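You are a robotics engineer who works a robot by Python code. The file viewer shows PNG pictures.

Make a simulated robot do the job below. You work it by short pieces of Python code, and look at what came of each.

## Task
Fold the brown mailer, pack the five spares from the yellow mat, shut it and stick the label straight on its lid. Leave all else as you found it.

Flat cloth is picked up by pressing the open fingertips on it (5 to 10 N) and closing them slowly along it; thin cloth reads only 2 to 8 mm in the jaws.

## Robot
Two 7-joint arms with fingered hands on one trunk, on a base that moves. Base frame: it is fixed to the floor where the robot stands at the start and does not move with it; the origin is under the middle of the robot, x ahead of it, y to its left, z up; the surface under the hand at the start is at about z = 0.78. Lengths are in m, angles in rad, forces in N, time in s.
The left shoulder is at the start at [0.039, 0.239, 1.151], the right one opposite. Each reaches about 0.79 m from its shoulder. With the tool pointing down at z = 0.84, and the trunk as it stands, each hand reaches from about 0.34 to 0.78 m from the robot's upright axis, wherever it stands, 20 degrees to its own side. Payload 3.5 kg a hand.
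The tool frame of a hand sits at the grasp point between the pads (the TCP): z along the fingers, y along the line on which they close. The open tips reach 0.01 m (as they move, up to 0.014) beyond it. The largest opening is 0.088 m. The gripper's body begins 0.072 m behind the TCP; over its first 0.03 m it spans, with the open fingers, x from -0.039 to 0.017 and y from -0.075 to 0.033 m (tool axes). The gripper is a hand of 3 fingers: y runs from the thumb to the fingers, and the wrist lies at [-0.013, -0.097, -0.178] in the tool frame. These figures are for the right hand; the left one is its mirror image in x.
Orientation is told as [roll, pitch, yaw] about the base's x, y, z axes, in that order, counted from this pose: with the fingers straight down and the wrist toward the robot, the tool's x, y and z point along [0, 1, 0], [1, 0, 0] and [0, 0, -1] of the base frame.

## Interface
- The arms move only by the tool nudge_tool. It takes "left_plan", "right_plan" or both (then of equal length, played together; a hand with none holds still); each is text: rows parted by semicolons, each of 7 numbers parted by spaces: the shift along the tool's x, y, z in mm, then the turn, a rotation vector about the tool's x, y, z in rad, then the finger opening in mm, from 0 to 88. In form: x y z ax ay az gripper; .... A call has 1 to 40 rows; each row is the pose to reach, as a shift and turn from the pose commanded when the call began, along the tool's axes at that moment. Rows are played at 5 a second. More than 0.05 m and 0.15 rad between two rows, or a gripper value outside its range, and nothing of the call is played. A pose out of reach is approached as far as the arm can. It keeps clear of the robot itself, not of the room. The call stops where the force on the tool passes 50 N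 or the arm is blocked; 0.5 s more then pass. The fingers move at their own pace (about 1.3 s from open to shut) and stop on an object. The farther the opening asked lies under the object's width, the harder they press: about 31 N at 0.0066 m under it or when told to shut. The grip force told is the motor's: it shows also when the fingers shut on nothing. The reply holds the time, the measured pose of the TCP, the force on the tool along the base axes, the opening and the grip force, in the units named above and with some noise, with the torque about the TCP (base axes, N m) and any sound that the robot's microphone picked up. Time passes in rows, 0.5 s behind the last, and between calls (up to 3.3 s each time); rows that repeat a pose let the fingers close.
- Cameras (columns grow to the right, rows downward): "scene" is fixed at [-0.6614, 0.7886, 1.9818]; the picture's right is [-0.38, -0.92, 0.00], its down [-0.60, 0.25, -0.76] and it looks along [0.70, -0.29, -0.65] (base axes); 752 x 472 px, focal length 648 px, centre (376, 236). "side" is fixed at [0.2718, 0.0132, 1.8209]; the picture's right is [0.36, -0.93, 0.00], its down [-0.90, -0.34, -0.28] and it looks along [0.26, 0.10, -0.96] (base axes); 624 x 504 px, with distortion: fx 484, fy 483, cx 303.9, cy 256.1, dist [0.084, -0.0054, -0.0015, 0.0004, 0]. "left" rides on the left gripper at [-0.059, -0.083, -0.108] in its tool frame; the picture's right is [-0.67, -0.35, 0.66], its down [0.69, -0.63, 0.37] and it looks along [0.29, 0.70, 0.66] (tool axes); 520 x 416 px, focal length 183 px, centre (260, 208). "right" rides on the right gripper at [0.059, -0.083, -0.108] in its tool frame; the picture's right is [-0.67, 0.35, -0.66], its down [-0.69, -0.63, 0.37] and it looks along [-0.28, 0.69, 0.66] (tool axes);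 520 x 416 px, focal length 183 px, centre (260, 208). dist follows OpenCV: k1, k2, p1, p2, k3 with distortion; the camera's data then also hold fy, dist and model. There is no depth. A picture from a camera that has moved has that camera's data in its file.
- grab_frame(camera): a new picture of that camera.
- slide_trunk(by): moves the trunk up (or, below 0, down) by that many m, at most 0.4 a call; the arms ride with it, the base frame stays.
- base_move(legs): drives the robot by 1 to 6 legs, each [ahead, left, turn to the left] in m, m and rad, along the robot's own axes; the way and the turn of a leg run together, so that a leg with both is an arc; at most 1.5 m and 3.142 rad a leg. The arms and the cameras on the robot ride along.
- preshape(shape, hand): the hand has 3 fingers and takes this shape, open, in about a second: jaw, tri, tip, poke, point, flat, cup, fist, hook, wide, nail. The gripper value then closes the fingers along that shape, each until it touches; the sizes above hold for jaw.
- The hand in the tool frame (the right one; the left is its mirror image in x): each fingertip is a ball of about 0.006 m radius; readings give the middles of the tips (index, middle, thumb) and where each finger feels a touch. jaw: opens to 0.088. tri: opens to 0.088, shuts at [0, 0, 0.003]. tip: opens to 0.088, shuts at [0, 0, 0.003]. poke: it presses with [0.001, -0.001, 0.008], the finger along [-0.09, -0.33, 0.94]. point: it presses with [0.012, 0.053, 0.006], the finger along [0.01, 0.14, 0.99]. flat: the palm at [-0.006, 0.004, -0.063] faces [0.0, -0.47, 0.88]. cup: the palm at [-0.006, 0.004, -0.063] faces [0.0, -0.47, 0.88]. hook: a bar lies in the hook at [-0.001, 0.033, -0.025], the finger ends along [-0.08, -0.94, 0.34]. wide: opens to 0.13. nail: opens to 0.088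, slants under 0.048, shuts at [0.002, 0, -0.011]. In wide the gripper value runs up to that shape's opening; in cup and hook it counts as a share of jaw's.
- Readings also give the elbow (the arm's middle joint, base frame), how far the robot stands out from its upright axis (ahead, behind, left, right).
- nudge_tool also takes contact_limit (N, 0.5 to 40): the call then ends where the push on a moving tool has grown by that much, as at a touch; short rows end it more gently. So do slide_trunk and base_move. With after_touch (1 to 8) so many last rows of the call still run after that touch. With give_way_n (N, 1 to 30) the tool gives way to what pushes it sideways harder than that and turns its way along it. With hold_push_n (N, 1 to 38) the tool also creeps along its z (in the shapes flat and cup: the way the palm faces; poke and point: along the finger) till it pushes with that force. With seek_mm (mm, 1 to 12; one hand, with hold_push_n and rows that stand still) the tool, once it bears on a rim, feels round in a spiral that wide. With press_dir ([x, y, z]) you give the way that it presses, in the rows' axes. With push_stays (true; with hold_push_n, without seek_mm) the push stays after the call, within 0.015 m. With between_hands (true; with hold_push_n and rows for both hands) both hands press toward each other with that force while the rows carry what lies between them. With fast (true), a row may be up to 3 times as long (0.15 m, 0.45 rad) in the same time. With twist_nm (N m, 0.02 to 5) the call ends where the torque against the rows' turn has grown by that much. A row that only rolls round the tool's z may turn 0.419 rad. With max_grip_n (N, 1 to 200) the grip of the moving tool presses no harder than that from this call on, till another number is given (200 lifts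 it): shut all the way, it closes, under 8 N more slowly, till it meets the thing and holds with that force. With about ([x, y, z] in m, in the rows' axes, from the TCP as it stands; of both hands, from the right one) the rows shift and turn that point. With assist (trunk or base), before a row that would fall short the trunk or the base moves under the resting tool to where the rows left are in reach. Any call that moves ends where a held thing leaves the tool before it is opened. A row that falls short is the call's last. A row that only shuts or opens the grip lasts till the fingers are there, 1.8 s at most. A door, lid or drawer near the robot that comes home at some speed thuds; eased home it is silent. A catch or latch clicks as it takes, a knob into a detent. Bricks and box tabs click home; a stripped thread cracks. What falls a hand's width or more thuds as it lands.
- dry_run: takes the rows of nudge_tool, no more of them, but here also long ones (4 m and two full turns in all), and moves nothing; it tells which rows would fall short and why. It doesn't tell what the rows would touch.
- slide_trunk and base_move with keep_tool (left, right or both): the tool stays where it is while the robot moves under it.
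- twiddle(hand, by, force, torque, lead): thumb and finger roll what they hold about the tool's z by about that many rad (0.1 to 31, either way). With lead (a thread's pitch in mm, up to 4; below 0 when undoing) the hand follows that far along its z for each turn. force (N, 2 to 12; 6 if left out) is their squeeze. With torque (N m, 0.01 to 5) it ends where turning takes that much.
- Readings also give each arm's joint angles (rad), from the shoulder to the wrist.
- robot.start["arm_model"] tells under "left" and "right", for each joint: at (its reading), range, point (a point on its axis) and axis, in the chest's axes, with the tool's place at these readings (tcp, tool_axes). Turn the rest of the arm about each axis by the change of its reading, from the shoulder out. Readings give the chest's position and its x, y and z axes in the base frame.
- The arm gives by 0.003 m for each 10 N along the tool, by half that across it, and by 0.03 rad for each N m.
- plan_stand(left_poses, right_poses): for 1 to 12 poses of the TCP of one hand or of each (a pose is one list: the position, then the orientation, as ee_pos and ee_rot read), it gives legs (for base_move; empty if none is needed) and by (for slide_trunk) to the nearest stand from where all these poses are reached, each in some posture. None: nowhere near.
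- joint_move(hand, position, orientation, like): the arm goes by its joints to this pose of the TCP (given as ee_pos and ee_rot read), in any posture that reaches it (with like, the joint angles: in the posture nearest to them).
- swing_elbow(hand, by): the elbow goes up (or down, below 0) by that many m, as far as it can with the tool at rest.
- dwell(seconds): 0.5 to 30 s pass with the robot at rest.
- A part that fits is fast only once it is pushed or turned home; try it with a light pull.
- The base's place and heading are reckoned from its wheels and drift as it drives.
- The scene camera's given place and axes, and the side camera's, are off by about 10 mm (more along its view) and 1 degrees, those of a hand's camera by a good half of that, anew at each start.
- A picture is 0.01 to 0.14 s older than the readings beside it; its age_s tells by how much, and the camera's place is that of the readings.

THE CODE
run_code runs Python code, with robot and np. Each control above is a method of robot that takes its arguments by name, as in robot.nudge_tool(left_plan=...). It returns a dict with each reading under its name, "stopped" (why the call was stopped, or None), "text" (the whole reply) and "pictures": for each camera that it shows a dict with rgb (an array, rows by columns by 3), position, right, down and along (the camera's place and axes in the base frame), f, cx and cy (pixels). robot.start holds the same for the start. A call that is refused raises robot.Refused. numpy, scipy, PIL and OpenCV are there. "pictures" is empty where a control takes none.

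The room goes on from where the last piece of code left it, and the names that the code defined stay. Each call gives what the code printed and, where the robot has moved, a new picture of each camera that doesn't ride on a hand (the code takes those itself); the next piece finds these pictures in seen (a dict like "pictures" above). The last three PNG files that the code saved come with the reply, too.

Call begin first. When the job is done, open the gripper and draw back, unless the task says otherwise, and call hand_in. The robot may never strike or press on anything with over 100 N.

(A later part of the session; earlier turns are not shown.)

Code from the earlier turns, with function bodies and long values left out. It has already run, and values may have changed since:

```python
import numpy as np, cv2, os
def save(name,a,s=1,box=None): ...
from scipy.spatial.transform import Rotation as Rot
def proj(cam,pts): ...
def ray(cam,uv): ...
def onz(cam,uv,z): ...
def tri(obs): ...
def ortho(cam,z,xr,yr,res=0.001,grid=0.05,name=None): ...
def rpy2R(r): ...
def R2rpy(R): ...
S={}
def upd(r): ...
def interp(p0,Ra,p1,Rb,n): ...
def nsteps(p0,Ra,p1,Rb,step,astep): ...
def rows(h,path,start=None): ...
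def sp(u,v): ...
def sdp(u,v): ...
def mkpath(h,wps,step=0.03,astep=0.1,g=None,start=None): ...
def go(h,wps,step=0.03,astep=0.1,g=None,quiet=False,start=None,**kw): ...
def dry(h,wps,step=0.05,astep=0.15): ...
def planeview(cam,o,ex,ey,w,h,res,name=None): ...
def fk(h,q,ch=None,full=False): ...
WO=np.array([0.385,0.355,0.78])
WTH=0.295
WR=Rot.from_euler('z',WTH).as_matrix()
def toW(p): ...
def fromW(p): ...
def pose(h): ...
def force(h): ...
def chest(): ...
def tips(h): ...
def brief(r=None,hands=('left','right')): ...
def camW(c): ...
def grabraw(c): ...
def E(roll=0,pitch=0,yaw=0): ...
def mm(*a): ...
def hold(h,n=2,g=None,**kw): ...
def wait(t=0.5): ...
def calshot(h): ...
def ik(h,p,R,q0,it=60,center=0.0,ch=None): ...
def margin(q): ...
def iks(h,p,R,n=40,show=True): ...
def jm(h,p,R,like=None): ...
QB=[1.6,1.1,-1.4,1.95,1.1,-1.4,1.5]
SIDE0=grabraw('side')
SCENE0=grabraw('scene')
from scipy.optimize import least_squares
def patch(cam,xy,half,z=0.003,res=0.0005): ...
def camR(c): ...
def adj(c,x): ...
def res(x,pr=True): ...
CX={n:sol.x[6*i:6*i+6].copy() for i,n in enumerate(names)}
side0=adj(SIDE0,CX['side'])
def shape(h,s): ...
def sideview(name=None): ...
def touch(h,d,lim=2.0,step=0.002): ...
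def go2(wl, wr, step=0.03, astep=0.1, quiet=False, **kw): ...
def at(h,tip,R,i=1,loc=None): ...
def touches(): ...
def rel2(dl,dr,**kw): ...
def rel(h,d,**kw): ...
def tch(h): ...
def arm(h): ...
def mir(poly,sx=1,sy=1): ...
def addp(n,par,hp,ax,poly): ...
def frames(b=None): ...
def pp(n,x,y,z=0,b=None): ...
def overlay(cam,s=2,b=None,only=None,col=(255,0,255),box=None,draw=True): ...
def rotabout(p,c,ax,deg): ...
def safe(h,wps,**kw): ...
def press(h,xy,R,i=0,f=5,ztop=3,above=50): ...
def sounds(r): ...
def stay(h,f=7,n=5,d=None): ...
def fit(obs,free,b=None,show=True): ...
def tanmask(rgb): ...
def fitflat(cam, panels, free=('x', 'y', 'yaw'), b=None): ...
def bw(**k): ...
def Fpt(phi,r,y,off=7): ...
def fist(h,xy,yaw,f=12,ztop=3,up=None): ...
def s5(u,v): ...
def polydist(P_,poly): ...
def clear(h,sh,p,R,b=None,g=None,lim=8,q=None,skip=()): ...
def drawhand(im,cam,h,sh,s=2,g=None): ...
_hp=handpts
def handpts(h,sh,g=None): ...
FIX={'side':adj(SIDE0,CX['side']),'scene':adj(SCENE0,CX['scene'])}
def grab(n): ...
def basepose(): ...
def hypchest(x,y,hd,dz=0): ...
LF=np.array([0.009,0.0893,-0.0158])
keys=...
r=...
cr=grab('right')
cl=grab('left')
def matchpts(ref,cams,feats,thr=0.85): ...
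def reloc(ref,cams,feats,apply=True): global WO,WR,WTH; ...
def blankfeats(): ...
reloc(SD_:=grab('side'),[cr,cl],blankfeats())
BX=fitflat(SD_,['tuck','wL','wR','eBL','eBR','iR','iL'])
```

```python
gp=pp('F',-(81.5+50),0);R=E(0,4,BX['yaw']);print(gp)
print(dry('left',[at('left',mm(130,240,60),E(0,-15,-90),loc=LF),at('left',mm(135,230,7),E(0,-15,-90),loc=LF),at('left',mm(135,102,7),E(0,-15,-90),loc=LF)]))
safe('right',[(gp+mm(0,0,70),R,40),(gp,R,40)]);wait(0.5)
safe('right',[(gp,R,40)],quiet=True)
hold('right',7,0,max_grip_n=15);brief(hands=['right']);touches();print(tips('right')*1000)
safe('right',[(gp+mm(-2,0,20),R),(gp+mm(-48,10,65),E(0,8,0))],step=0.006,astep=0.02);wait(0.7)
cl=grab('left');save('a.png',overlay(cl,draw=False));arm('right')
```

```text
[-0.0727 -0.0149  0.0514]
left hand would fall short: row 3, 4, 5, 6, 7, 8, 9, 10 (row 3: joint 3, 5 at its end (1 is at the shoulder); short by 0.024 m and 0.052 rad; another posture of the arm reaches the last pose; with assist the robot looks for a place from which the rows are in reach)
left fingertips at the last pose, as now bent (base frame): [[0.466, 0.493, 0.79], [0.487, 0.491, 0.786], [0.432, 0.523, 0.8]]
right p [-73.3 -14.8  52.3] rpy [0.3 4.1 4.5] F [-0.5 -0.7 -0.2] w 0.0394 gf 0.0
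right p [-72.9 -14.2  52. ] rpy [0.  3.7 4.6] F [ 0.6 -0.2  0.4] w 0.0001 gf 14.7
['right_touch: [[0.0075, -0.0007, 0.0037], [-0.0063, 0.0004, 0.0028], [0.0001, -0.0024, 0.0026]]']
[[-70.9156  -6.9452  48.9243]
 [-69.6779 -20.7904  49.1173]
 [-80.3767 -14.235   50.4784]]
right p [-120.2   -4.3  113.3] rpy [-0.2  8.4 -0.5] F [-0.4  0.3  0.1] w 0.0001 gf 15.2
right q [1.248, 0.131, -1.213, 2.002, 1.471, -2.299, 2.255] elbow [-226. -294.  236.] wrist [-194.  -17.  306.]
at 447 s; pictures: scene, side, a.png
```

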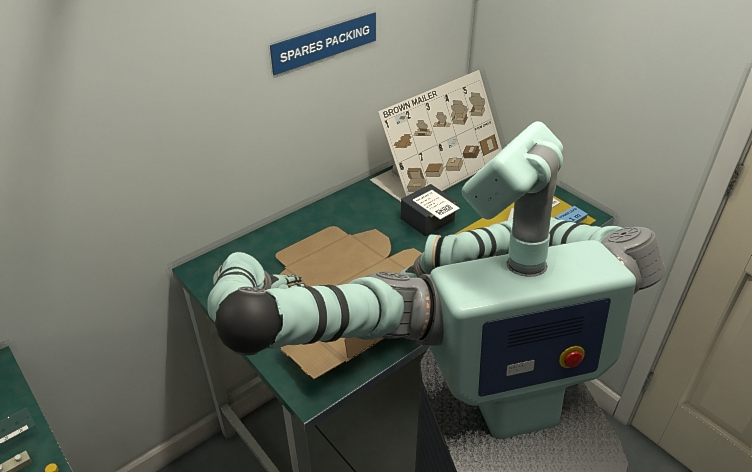

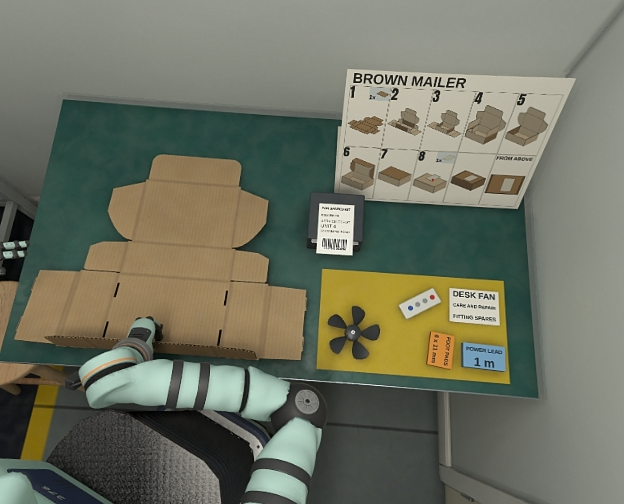

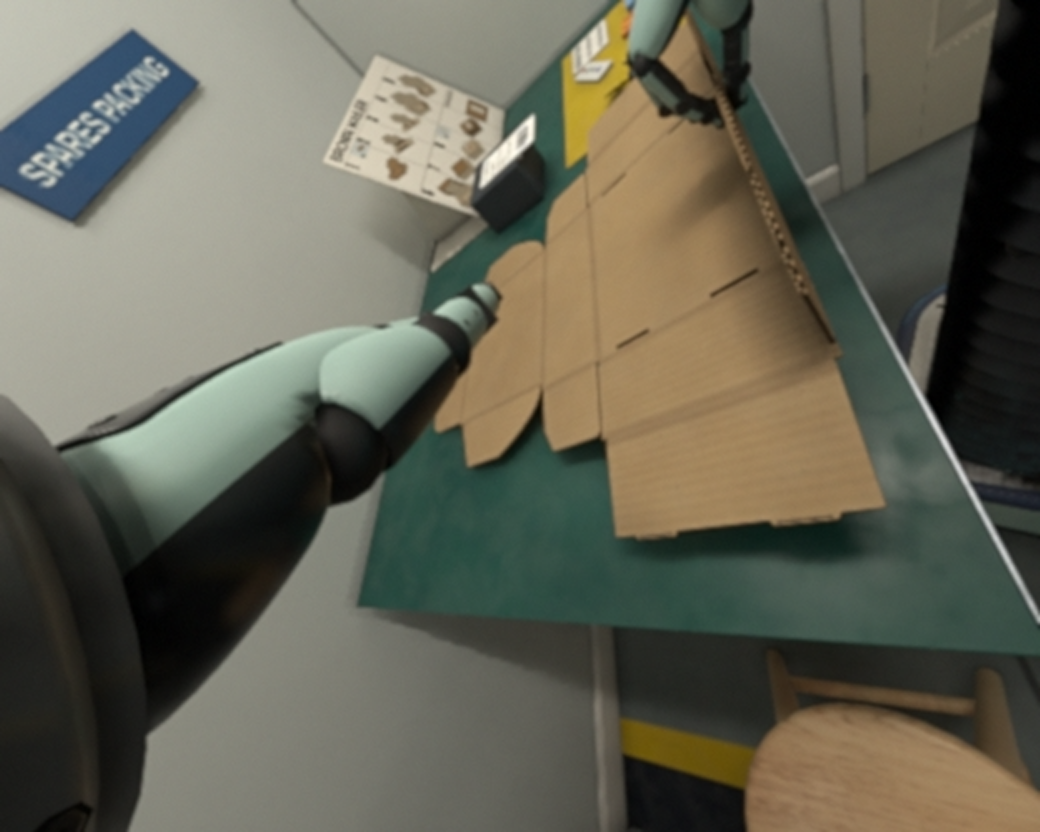

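```python
sd=grab('side')
BX.update(x=-45,y=2,yaw=-0.5,z=50,ry=10,B=4,lid=2,oL=-2,oR=-2)
obs=[(cl,'iL',(-76.5,282.5),(885/2,505/2)),(cl,'iL',(76.5,282.5),(616/2,537/2)),(cl,'wL',(290,180),(468/2,466/2)),(cl,'base',(81.5,121),(597/2,363/2)),(cl,'B',(160.5,116),(541/2,390/2)),
(sd,'iR',(76.5,-282.5),(306.5,289.5)),(sd,'iR',(-76.5,-282.5),(303.5,359.5)),(sd,'wR',(290,-180),(269,200.5)),(sd,'wL',(290,180),(114.5,187.5)),(sd,'iL',(76.5,282.5),(38.5,269.5)),(sd,'iL',(-76.5,282.5),(14,342)),(sd,'base',(43,115),(115.7,290)),(sd,'base',(43,-115),(226,297.5))]
BX=fit(obs,['x','y','yaw','z','ry','rx','B','lid','oL','oR'])
print(pp('lid',178,92)*1000,pp('lid',162,118)*1000,pp('eBL',142,196)*1000,pp('tuck',391,0)*1000)
save('a.png',overlay(cl));save('b.png',overlay(sd,3,box=(0,110,400,400)));arm('left')
```

```text
{'x': -49.0, 'y': -7.7, 'yaw': -0.5, 'z': 49.1, 'ry': 9.6, 'rx': 0.7, 'B': -0.3, 'lid': 2.6, 'oL': -0.8, 'oR': -0.4} res [ 1.2 -0.4 -0.5 -0.4 -0.1  1.1  0.3 -0.4  0.3 -0.6 -0.1 -0.3 -2.4  0.1  0.1  0.  -1.1  0.3  1.5 -0.4  0.4 -2.5  0.9 -0.7  0.4 -0. ]
[127.5328  82.8576  21.0599] [111.9291 108.9923  23.4054] [ 93.0199 187.1425  27.7565] [337.8838 -10.9704  -6.9003]
left q [1.196, 2.478, -1.578, 2.351, 2.613, -0.627, -0.855] elbow [-292.  466.  522.] wrist [-62. 371. 379.]
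at 447 s; pictures: a.png, b.png
```

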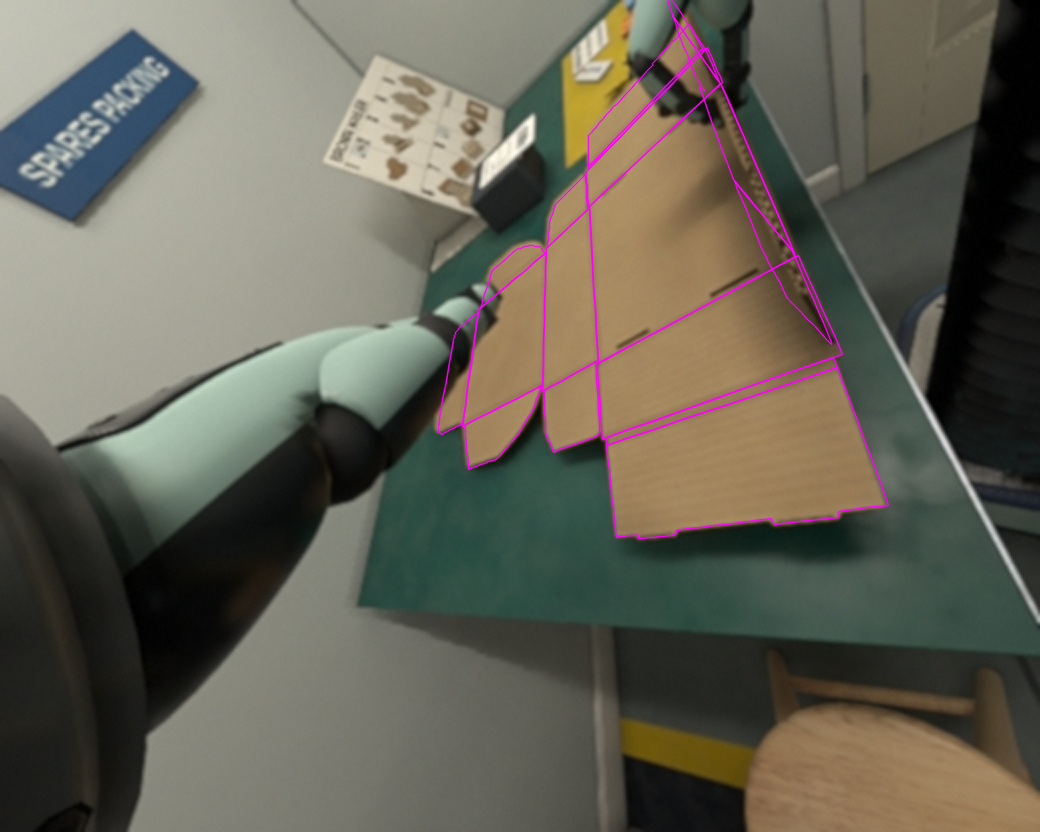

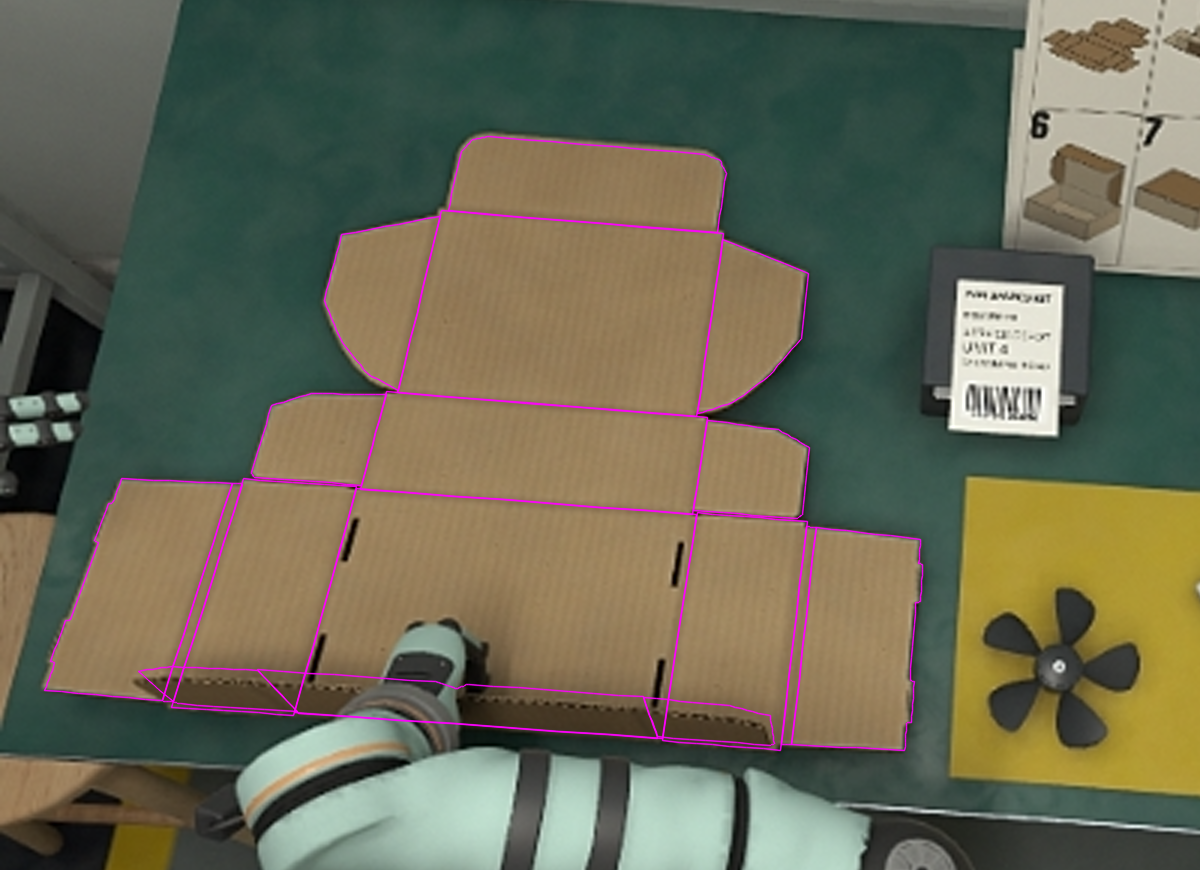

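```python
def swing(h,by):
    r=upd(robot.swing_elbow(hand=h,by=by));sounds(r);arm(h)
safe('left',[at('left',mm(80,240,170),E(0,-5,-75),loc=LF)]);arm('left')
swing('left',-0.25)
R=E(0,-15,-90)
wps=[at('left',mm(130,230,80),R,loc=LF),at('left',mm(130,230,8),R,loc=LF),at('left',mm(130,85,8),R,loc=LF)]
print(dry('left',wps))
for X in (118,125,132,140):
  for pit in(-10,-20):
    print(X,pit,clear('left','flat',*at('left',mm(X,85,8),E(0,pit,-90),loc=LF),lim=5))
```

```text
left p [ 47.9 325.4 145.8] rpy [  0.1  -4.9 -75.2] F [-0.3 -0.6 -0.3] w 0.0 gf 0.0
left q [1.689, 2.201, -2.121, 1.862, 2.875, -0.946, -1.304] elbow [-217.  484.  456.] wrist [ 29. 435. 316.]
   >> left hand out of reach, approached as far as the arm can: row 1
left q [2.574, 2.567, -2.52, 1.81, 2.381, -1.424, -0.745] elbow [-253.  489.  328.] wrist [ 29. 435. 318.]
left hand would fall short: row 1, 2, 3, 4, 5, 6, 7, 8 (row 1: joint 2, 3 at its end (1 is at the shoulder); short by 0.032 m and 0.087 rad; another posture of the arm reaches the last pose; with assist the robot looks for a place from which the rows are in reach)
left fingertips at the last pose, as now bent (base frame): [[0.467, 0.472, 0.792], [0.488, 0.47, 0.787], [0.433, 0.502, 0.803]]
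118 -10 index1~eBL:-8 middle1~lid:-8 thumb2~eBL:-8 middle1~wL:-7 index1~B:-5 middle2~lid:-5 thumb1~eBL:-5 index0~eBL:-4 index2~B:-3 middle2~wL:-3 index2~eBL:-1 middle1~B:-1 middle2~B:1 middle0~wL:2 middle1~eBL:2 middle2~table:3 index0~B:4 index1~lid:4 index2~lid:4 middle0~B:5 middle0~eBL:5
118 -20 thumb0~eBL:-10 thumb1~eBL:-10 index0~eBL:-9 middle1~wL:-8 index1~eBL:-7 middle1~lid:-5 middle0~wL:-3 middle2~lid:-3 middle2~wL:-2 thumb2~eBL:-2 index1~B:-1 middle1~B:-1 palm~eBL:-1 index2~B:1 index2~eBL:1 middle1~eBL:1 middle0~eBL:2 middle2~B:2 index2~table:3 middle2~table:3 middle0~B:4
125 -10 index1~eBL:-8 middle1~lid:-8 index1~B:-7 middle1~wL:-7 thumb2~eBL:-7 middle2~lid:-6 index2~B:-4 thumb1~eBL:-4 index0~eBL:-3 middle2~wL:-3 index1~lid:-2 index2~eBL:-2 index2~lid:-2 index1~wL:-1 index2~wL:-1 middle0~wL:3 middle2~table:3 index0~B:4
125 -20 thumb1~eBL:-10 thumb0~eBL:-9 index0~eBL:-8 index1~eBL:-8 middle1~wL:-8 middle1~lid:-6 middle2~lid:-4 middle0~wL:-3 middle2~wL:-3 thumb2~eBL:-3 index1~B:-2 index2~B:0 index2~eBL:0 palm~eBL:1 index1~lid:2 index1~wL:2 index2~lid:2 index2~wL:2 index2~table:3 middle2~table:3
132 -10 thumb2~eBL:-8 middle1~lid:-7 middle1~wL:-7 middle2~lid:-7 index1~wL:-6 index1~B:-5 index2~wL:-5 index1~lid:-3 index2~B:-3 index2~lid:-3 middle2~wL:-3 thumb1~eBL:-3 index1~eBL:-2 index0~eBL:0 index2~eBL:0 index0~wL:1 middle0~wL:3 middle2~table:3 index0~B:5
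132 -20 thumb1~eBL:-10 middle1~wL:-8 thumb0~eBL:-8 middle1~lid:-6 middle2~lid:-5 middle2~wL:-4 thumb2~eBL:-4 index1~wL:-3 index0~eBL:-2 index1~B:-2 index1~eBL:-2 middle0~wL:-2 index0~wL:-1 index2~wL:-1 index2~B:0 index1~lid:1 index2~lid:1 index2~eBL:2 index2~table:3 middle2~table:3
140 -10 index1~wL:-8 middle1~lid:-8 middle2~lid:-8 thumb2~eBL:-7 index2~wL:-6 middle1~wL:-6 index1~lid:-4 index2~lid:-4 middle2~wL:-4 index0~wL:-1 thumb1~eBL:-1 index1~B:3 middle2~table:3 index2~B:4 middle0~wL:4
140 -20 thumb1~eBL:-9 index1~wL:-8 middle1~wL:-8 index0~wL:-7 middle1~lid:-7 middle2~lid:-6 thumb2~eBL:-5 middle2~wL:-4 thumb0~eBL:-3 index2~wL:-2 middle0~wL:-1 index1~lid:0 index2~lid:0 index2~table:3 middle2~table:3 index1~B:5
at 450 s; pictures: scene, side
```

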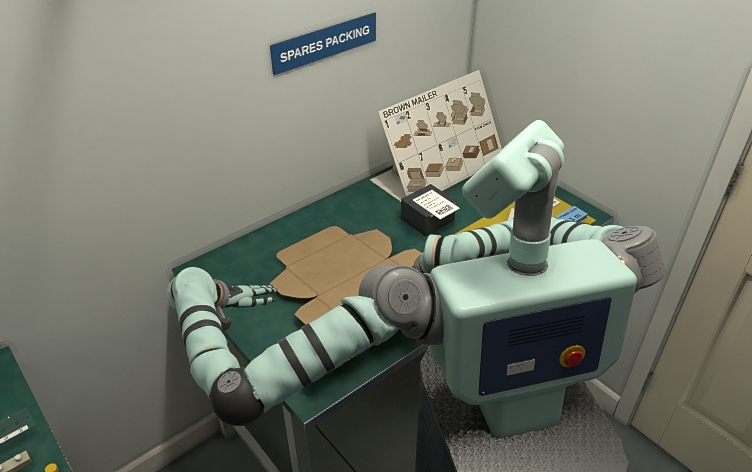

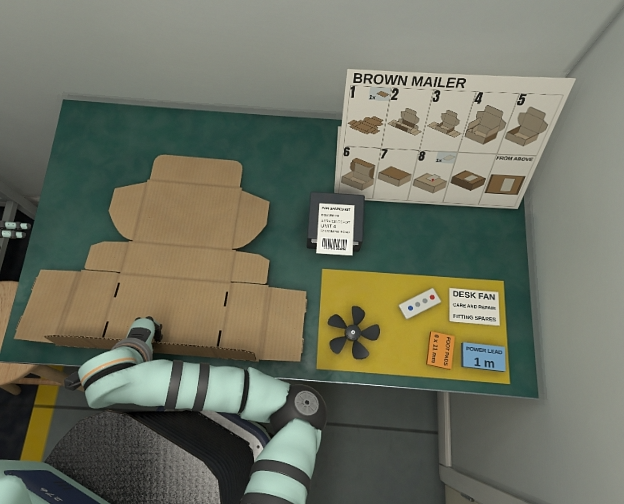

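```python
def simj(h,q1,sh,lim=40):
    q0=np.array(S[h+'_joint angles'])
    for t in np.linspace(0,1,9):
        q=q0+t*(q1-q0);p,R,pts,_=fk(h,q,full=True);print('  %.2f'%t,np.round(p*1000),np.round(pts[3]*1000),clear(h,sh,p,R,q=q,lim=lim)[:120])
pT,RT=at('left',mm(80,260,170),E(0,-10,-75),loc=LF)
for q0 in ([0.4,1.0,0.0,1.6,2.3,-1.6,-0.8],[0.6,1.3,-0.4,1.6,2.5,-1.3,-0.8]):
    q1,e,pts=ik('left',pT,RT,q0,it=100);print(q1,e);simj('left',q1,'flat')
for lift in (30,50):
    b=bw(z=49+lift*0.8,ry=9.6+lift*0.125,lid=3.6)
    print(lift,pp('lid',178,92,0,b)*1000,pp('tuck',391,0,0,b)*1000)
    for X in (110,122,132):
        print(X,clear('left','flat',*at('left',mm(X,85,9),E(0,-21,-90),loc=LF),b=b,lim=5))
```

```text
[-0.439   1.143   0.6311  1.7259  2.452  -1.5386 -0.7106] 4.0256405371984326e-08
  0.00 [ 46. 324. 149.] [-253.  489.  328.] 
  0.12 [ 67. 392. 218.] [-251.  498.  408.] 
  0.25 [ 97. 387. 270.] [-218.  485.  465.] 
  0.38 [125. 334. 278.] [-169.  462.  483.] 
  0.50 [133. 267. 247.] [-124.  445.  462.] 
  0.62 [120. 217. 204.] [-102.  442.  411.] 
  0.75 [100. 205. 169.] [-116.  454.  349.] 
  0.88 [ 80. 245. 146.] [-170.  478.  299.] 
  1.00 [ 49. 340. 139.] [-256.  501.  279.] 
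[-0.7585  1.431   0.5803  1.7066  2.7081 -1.1718 -1.0738] 3.695801541492036e-07
  0.00 [ 46. 324. 149.] [-253.  489.  328.] 
  0.12 [ 57. 398. 208.] [-263.  499.  406.] 
  0.25 [ 81. 407. 255.] [-240.  488.  466.] 
  0.38 [107. 368. 262.] [-198.  469.  493.] 
  0.50 [117. 311. 230.] [-156.  455.  484.] 
  0.62 [106. 265. 185.] [-133.  454.  449.] 
  0.75 [ 85. 247. 149.] [-140.  468.  405.] 
  0.88 [ 67. 271. 132.] [-180.  492.  374.] 
  1.00 [ 49. 340. 139.] [-244.  513.  373.] 
30 [125.3445  82.8716  33.6761] [334.0489 -10.9906  -4.6044]
110 palm~eBL:-10 index0~eBL:-4 middle0~eBL:-2 middle0~wL:1 middle1~eBL:1 middle1~wL:1 thumb0~eBL:2 middle1~B:3 index2~table:4 middle0~B:4 middle2~table:4
122 index0~eBL:-6 palm~eBL:-6 middle0~wL:-4 middle1~wL:-3 thumb0~eBL:0 thumb1~eBL:3 index2~table:4 middle2~table:4 middle1~lid:5
132 middle0~wL:-7 middle1~wL:-5 thumb0~eBL:1 thumb1~eBL:1 index0~eBL:2 middle1~lid:3 palm~eBL:3 index0~wL:4 index1~wL:4 index2~table:4 middle2~table:4
50 [123.4641  82.8869  42.1421] [330.2994 -10.9599  -5.2387]
110 palm~eBL:-1 index2~table:4 middle2~table:4
122 palm~eBL:1 middle0~wL:3 index0~eBL:4 index2~table:4 middle2~table:4
132 middle0~wL:-1 middle1~wL:3 index2~table:4 middle2~table:4
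at 450 s; pictures: none, as the robot has not moved
```

```python
q1,e,pts=ik('left',pT,RT,[0.4,1.0,0.0,1.6,2.3,-1.6,-0.8],it=100,center=0.3);print(q1)
jm('left',pT,RT,q1);arm('left')
safe('right',[(pose('right')[0]+mm(4,0,50),E(0,16,0))],step=0.006,astep=0.02);wait(0.7)
cl=grab('left');sd=grab('side')
BX.update(z=89,ry=15.8,lid=3.6,F=90)
save('a.png',overlay(cl));save('b.png',overlay(sd,3,box=(0,110,400,400)))
R=E(0,-21,-90)
print(dry('left',[at('left',mm(120,240,80),R,loc=LF),at('left',mm(120,230,9),R,loc=LF),at('left',mm(120,85,9),R,loc=LF)]))
```

```text
[-0.2877  0.9911  0.7002  1.7346  2.3878 -1.7881 -0.5349]
left p [ 49.8 339.7 140.2] rpy [ -0.2 -10.1 -75.1] F [-0.5  0.  -0.1] w 0.0 gf 0.0
[-0.333, 1.028, 0.712, 1.754, 2.416, -1.744, -0.55]
left q [-0.333, 1.028, 0.712, 1.754, 2.416, -1.744, -0.55] elbow [-253.  485.  238.] wrist [ 27. 464. 300.]
right p [-116.1   -4.3  165.2] rpy [ 0.3 15.6  0.2] F [ 0.1 -0.3 -0.1] w 0.0001 gf 14.7
every row is in reach
left fingertips at the last pose, as now bent (base frame): [[0.455, 0.471, 0.788], [0.475, 0.469, 0.785], [0.42, 0.502, 0.795]]
at 458 s; pictures: scene, side, a.png, b.png
```

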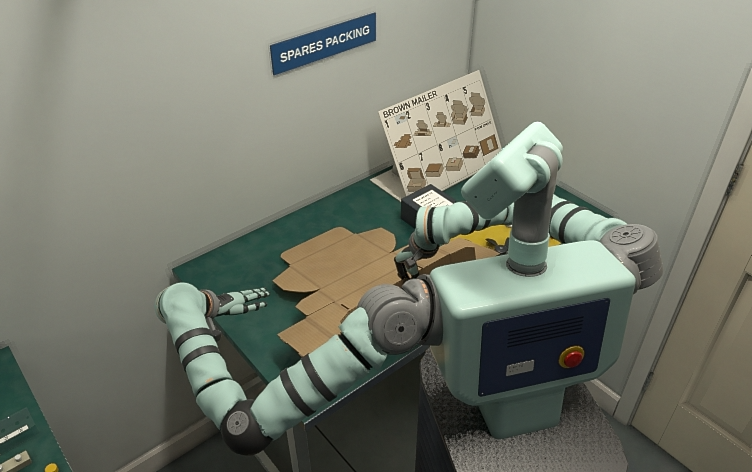

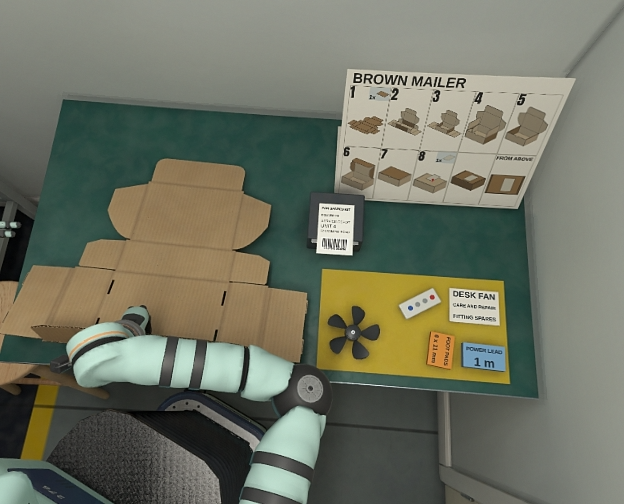

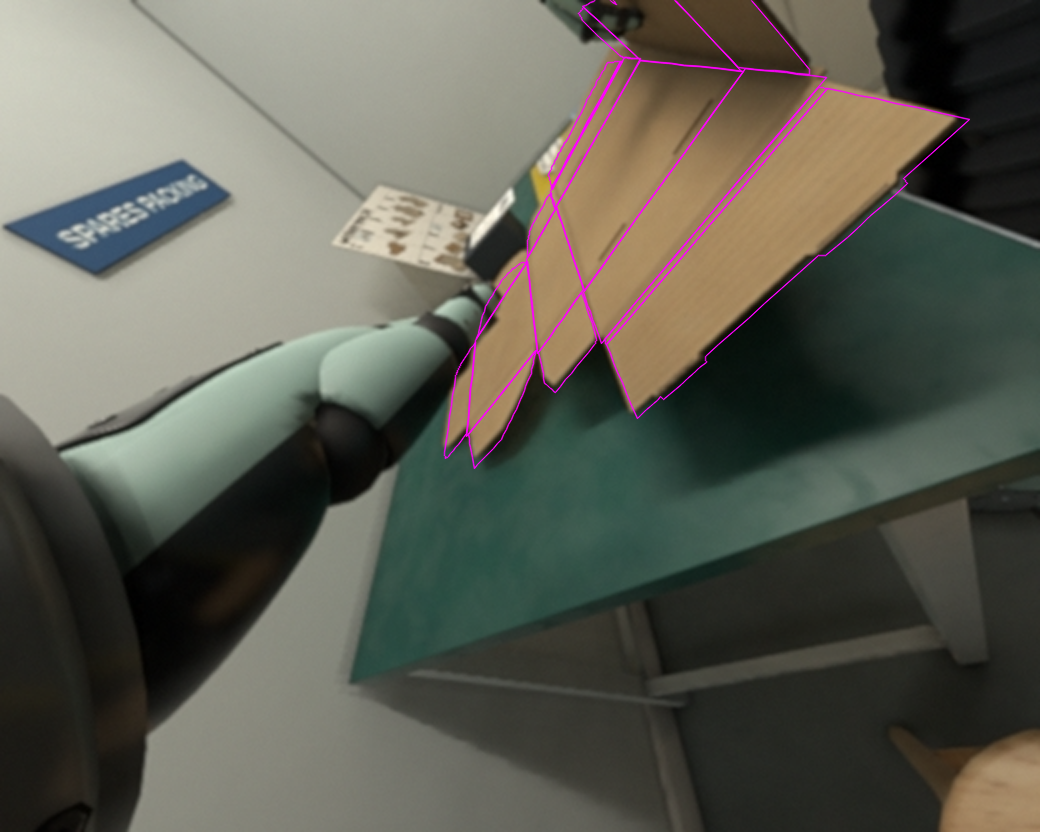

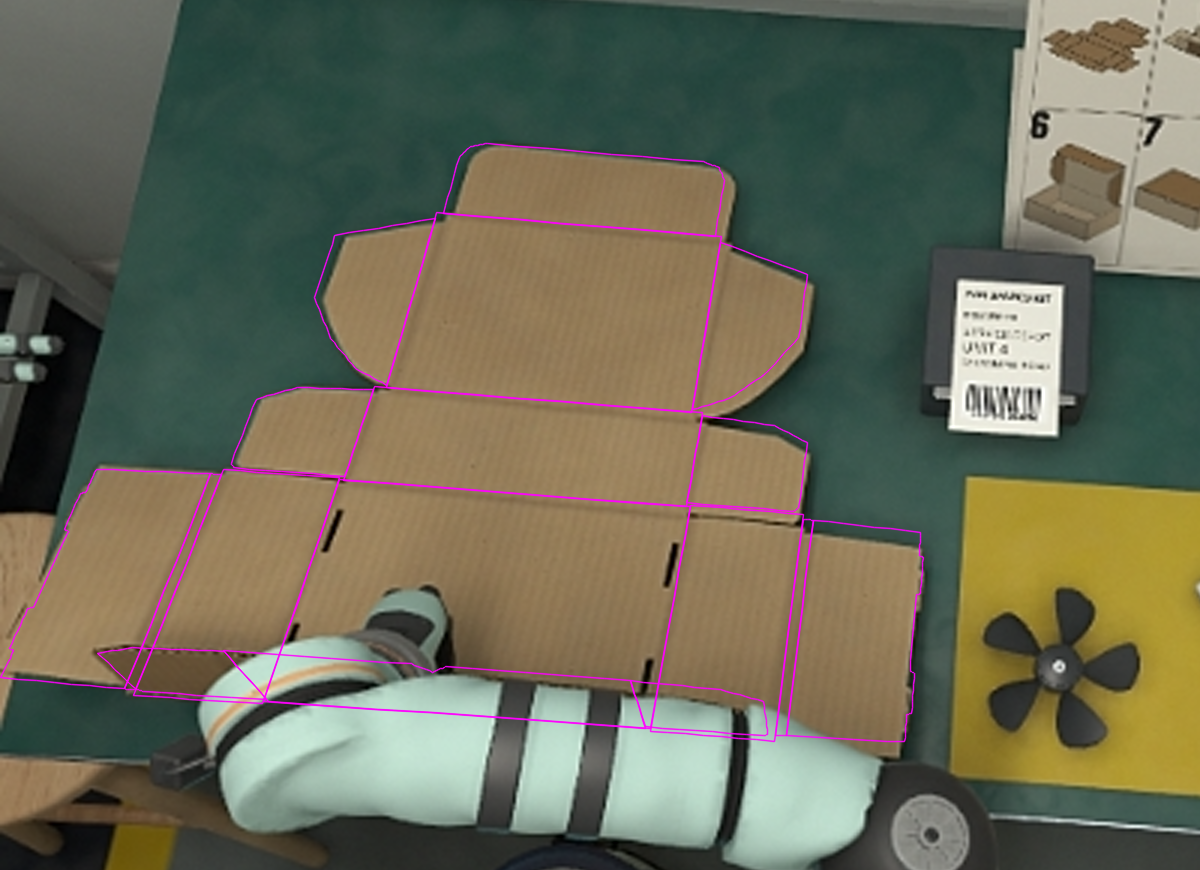

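```python
BX.update(x=-52,y=-8,yaw=-1.5)
R=E(0,-21,-97)
for Y in (230,180,130,85): print(clear('left','flat',*at('left',mm(116+(Y-85)*0.12,Y,9),R,loc=LF),lim=8))
safe('left',[at('left',mm(135,260,110),R,loc=LF),at('left',mm(135,240,30),R,loc=LF)],step=0.015);wait(0.5)
safe('left',[at('left',mm(134,230,10),R,loc=LF),at('left',mm(116,82,10),R,loc=LF)],step=0.006,contact_limit=4);wait(0.5);print(tips('left')*1000);arm('left');touches()
cl=grab('left');save('a.png',overlay(cl,draw=False))
```

```text
index2~table:4 middle2~table:4
index2~table:4 middle2~table:4
index2~table:4 middle2~table:4
index2~table:4 middle0~wL:4 middle2~table:4 index0~eBL:5 palm~eBL:5 middle1~wL:6
left p [136.7 319.4 -18.5] rpy [  0.1 -21.  -96.8] F [ 0.6  1.1 -0.3] w 0.0 gf 0.0
left p [114.5 159.9 -36.3] rpy [ -0.1 -21.  -97.1] F [-0.5 -0.8  0.8] w 0.0 gf 0.0
[[ 96.1095  92.9968  11.309 ]
 [113.3716  82.7874   7.4988]
 [ 77.1977 135.0939  18.069 ]]
left q [0.321, 0.693, 0.124, 1.159, 2.222, -1.784, -1.056] elbow [-137.  345.  144.] wrist [144. 311.  99.]
['right_touch: [[0.0049, 0.0004, 0.0029], [-0.0084, -0.0002, 0.0032], [0.0001, -0.003, 0.0015]]']
at 470 s; pictures: scene, side, a.png
```

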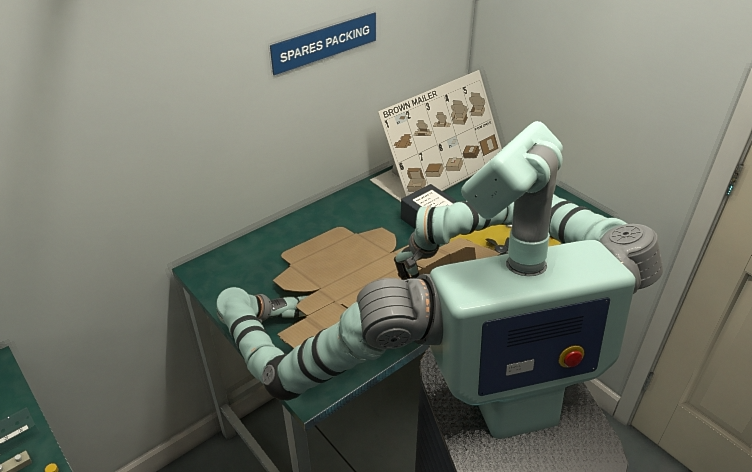

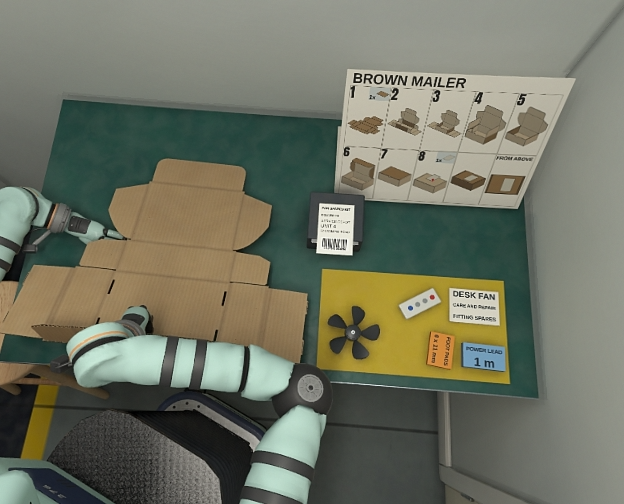

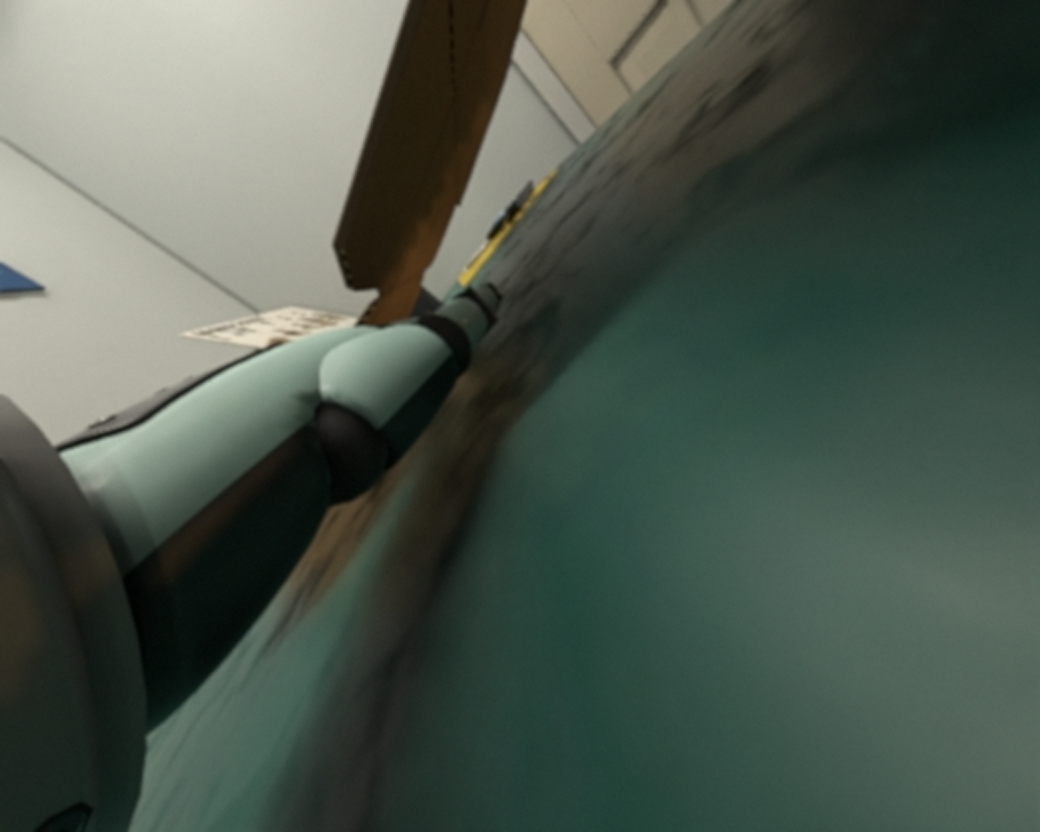

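```python
R=E(0,-25,-97)
go2([at('left',mm(116,80,28),R,loc=LF)],[(pose('right')[0]+mm(-1,0,-8),E(0,15,0))],step=0.004)
go2([at('left',mm(116,78,28),R,loc=LF)],[(mm(-124,-5,56),E(0,10,0))],step=0.006);wait(0.5);touches();print(tips('left')*1000)
hold('right',5,35);
safe('right',[(mm(-124,-5,135),E(0,5,0))],step=0.015);wait(0.5);touches()
cr=grab('right');sd=grab('side')
BX.update(x=-55,z=10,ry=-6,B=0,lid=0,F=94,oL=0,oR=0,rx=0)
save('a.png',overlay(cr));save('b.png',overlay(sd,3,box=(0,110,400,400)))
```

```text
left p [116.4 155.5 -24. ] rpy [  0.1 -24.8 -96.7] F [0.6 0.5 0.1] w 0.0 gf 0.0
right p [-118.4   -5.4  157.1] rpy [-0.  15.2  0.2] F [-0.4  0.  -0.5] w 0.0001 gf 15.2
left p [115.7 153.2 -24.4] rpy [ -0.1 -24.8 -97.2] F [ 0.   0.4 -0.6] w 0.0 gf 0.0
right p [-122.7   -4.3   54.7] rpy [-0.  10.3 -0.3] F [-0.2  1.  -0.2] w 0.0001 gf 14.5
['left_touch: [[-0.0113, 0.0602, -0.052], -, -]', 'right_touch: [[0.0054, 0.001, 0.0043], [-0.0116, -0.0005, 0.0052], [0.0003, -0.0033, 0.0023]]']
[[ 97.7687  90.3912  28.0046]
 [114.8801  79.1256  24.4362]
 [ 78.8093 132.2863  31.772 ]]
right p [-125.6   -4.1  135.4] rpy [-0.1  4.8  0.1] F [0.4 0.5 0.8] w 0.0358 gf 0.0
['left_touch: [-, [0.0054, 0.0619, -0.0439], -]']
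at 481 s; pictures: scene, side, a.png, b.png
```

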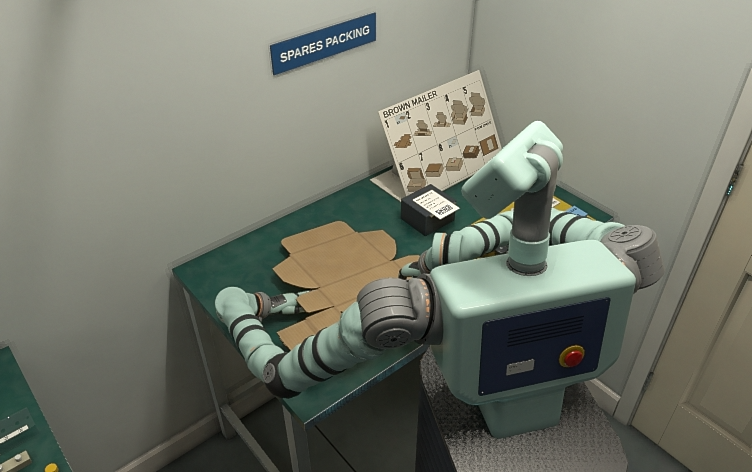

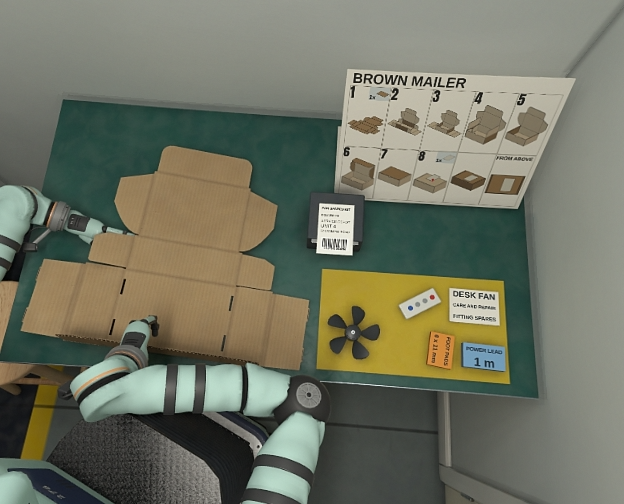

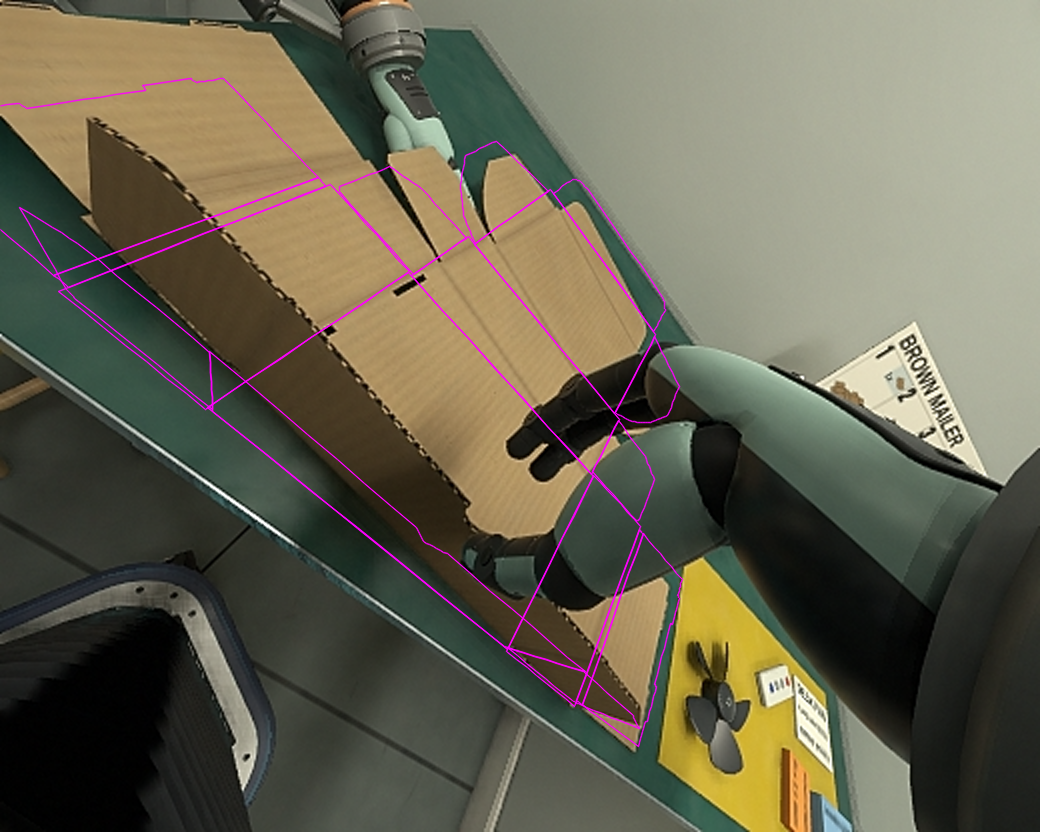

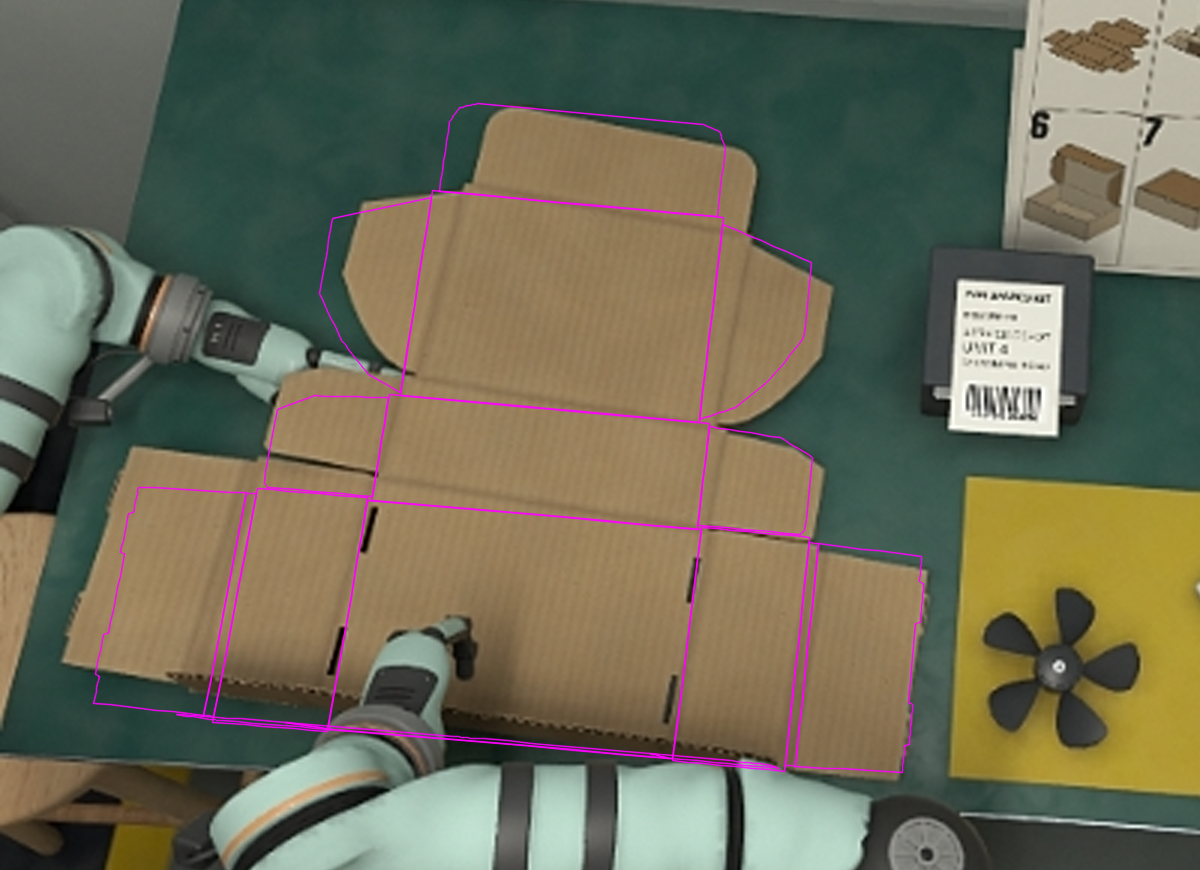

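```python
shape('right','fist')
R=E(0,0,15)
safe('right',[(mm(-55,-5,135),R),(mm(-50,-5,45),R)],step=0.02);wait(0.3)
r=go('right',[(mm(-50,-5,-12),R)],step=0.002,contact_limit=8);touches()
stay('right',14,n=6,d=(0,0,-1));wait(0.5);brief();touches();print(tips('left')*1000)
cr=grab('right');sd=grab('side')
BX.update(x=-52,y=-10,yaw=-4,z=1.5,ry=0,B=22,lid=0,F=94,oL=0,oR=0,rx=0)
BX=fitflat(sd,['iL','iR'])
save('a.png',overlay(cr));save('b.png',overlay(sd,3,box=(0,110,400,400)))
```

```text
right p [-49.6  -6.5  43.7] rpy [ 0.1  0.2 15.2] F [-0.2 -0.3  1.3] w 0.0 gf 0.1
Traceback (most recent call last):
  File "code50", line 4, in <module>
    safe('right',[(mm(-55,-5,135),R),(mm(-50,-5,45),R)],step=0.02);wait(0.3)
                                                                   ~~~~^^^^^
  File "code11", line 28, in wait
    r=upd(robot.dwell(seconds=t));sounds(r);return r
          ~~~~~~~~~~~^^^^^^^^^^^
Refused: 0.3 is not a number from 0.5 to 30
at 485 s; pictures: scene, side
```

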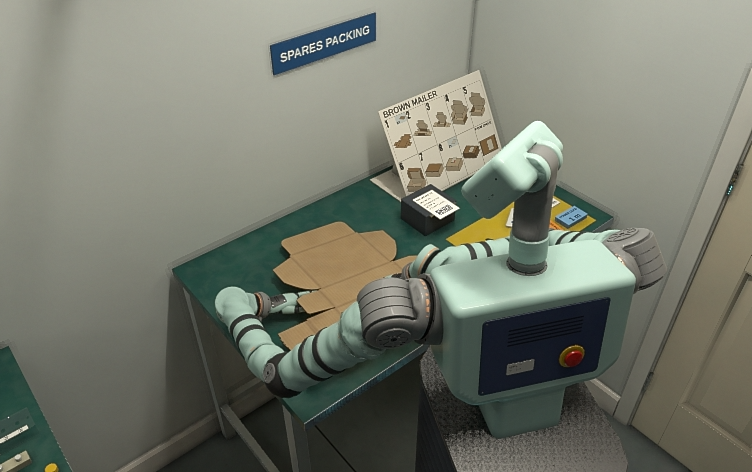

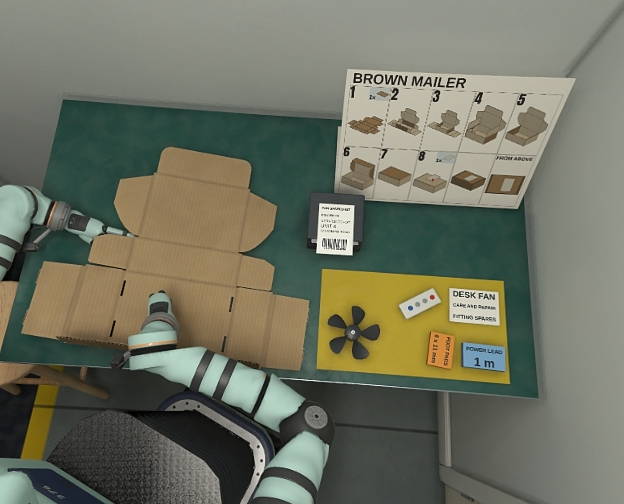

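```python
wait(0.5)
r=go('right',[(mm(-50,-5,-12),R)],step=0.002,contact_limit=8);touches()
stay('right',14,n=6,d=(0,0,-1));wait(0.5);brief();touches();print(tips('left')*1000)
cr=grab('right');sd=grab('side')
BX.update(x=-52,y=-10,yaw=-4,z=1.5,ry=0,B=22,lid=0,F=94,oL=0,oR=0,rx=0)
BX=fitflat(sd,['iL','iR'])
save('a.png',overlay(cr));save('b.png',overlay(sd,3,box=(0,110,400,400)))
```

```text
right p [-50.7  -4.6   3.6] rpy [ 0.1 -0.7 14.8] F [-2.1 -1.8  8.6] w 0.0 gf 0.1
STOPPED stopped in row 26 (right hand): the force on the tool changed by as much as was asked; the commanded pose now lies on the row's line, as far along as the tool got
['left_touch: [[-0.012, 0.0786, -0.0405], -, -]', 'right_touch: [-, -, [0.0135, 0.0193, -0.0105]]']
left p [116.9 153.  -27.8] rpy [ -0.1 -24.2 -97.1] F [-0.4  1.6 -5.1] w 0.0 gf 0.0
right p [-48.  -6.  -1.] rpy [ 0.2 -0.9 14.8] F [ 1.  -0.6 11.5] w 0.0 gf 0.0
['left_touch: [[-0.0118, 0.0749, -0.0351], -, -]', 'right_touch: [-, -, [0.0128, 0.0136, -0.0103]]']
[[ 99.0226  89.5508  23.1857]
 [116.4822  77.7067  23.0753]
 [ 80.0097 131.4749  28.2714]]
{'x': -46.87, 'y': -11.94, 'yaw': -4.46} 40 rms 0.3
at 494 s; pictures: scene, side, a.png, b.png
```

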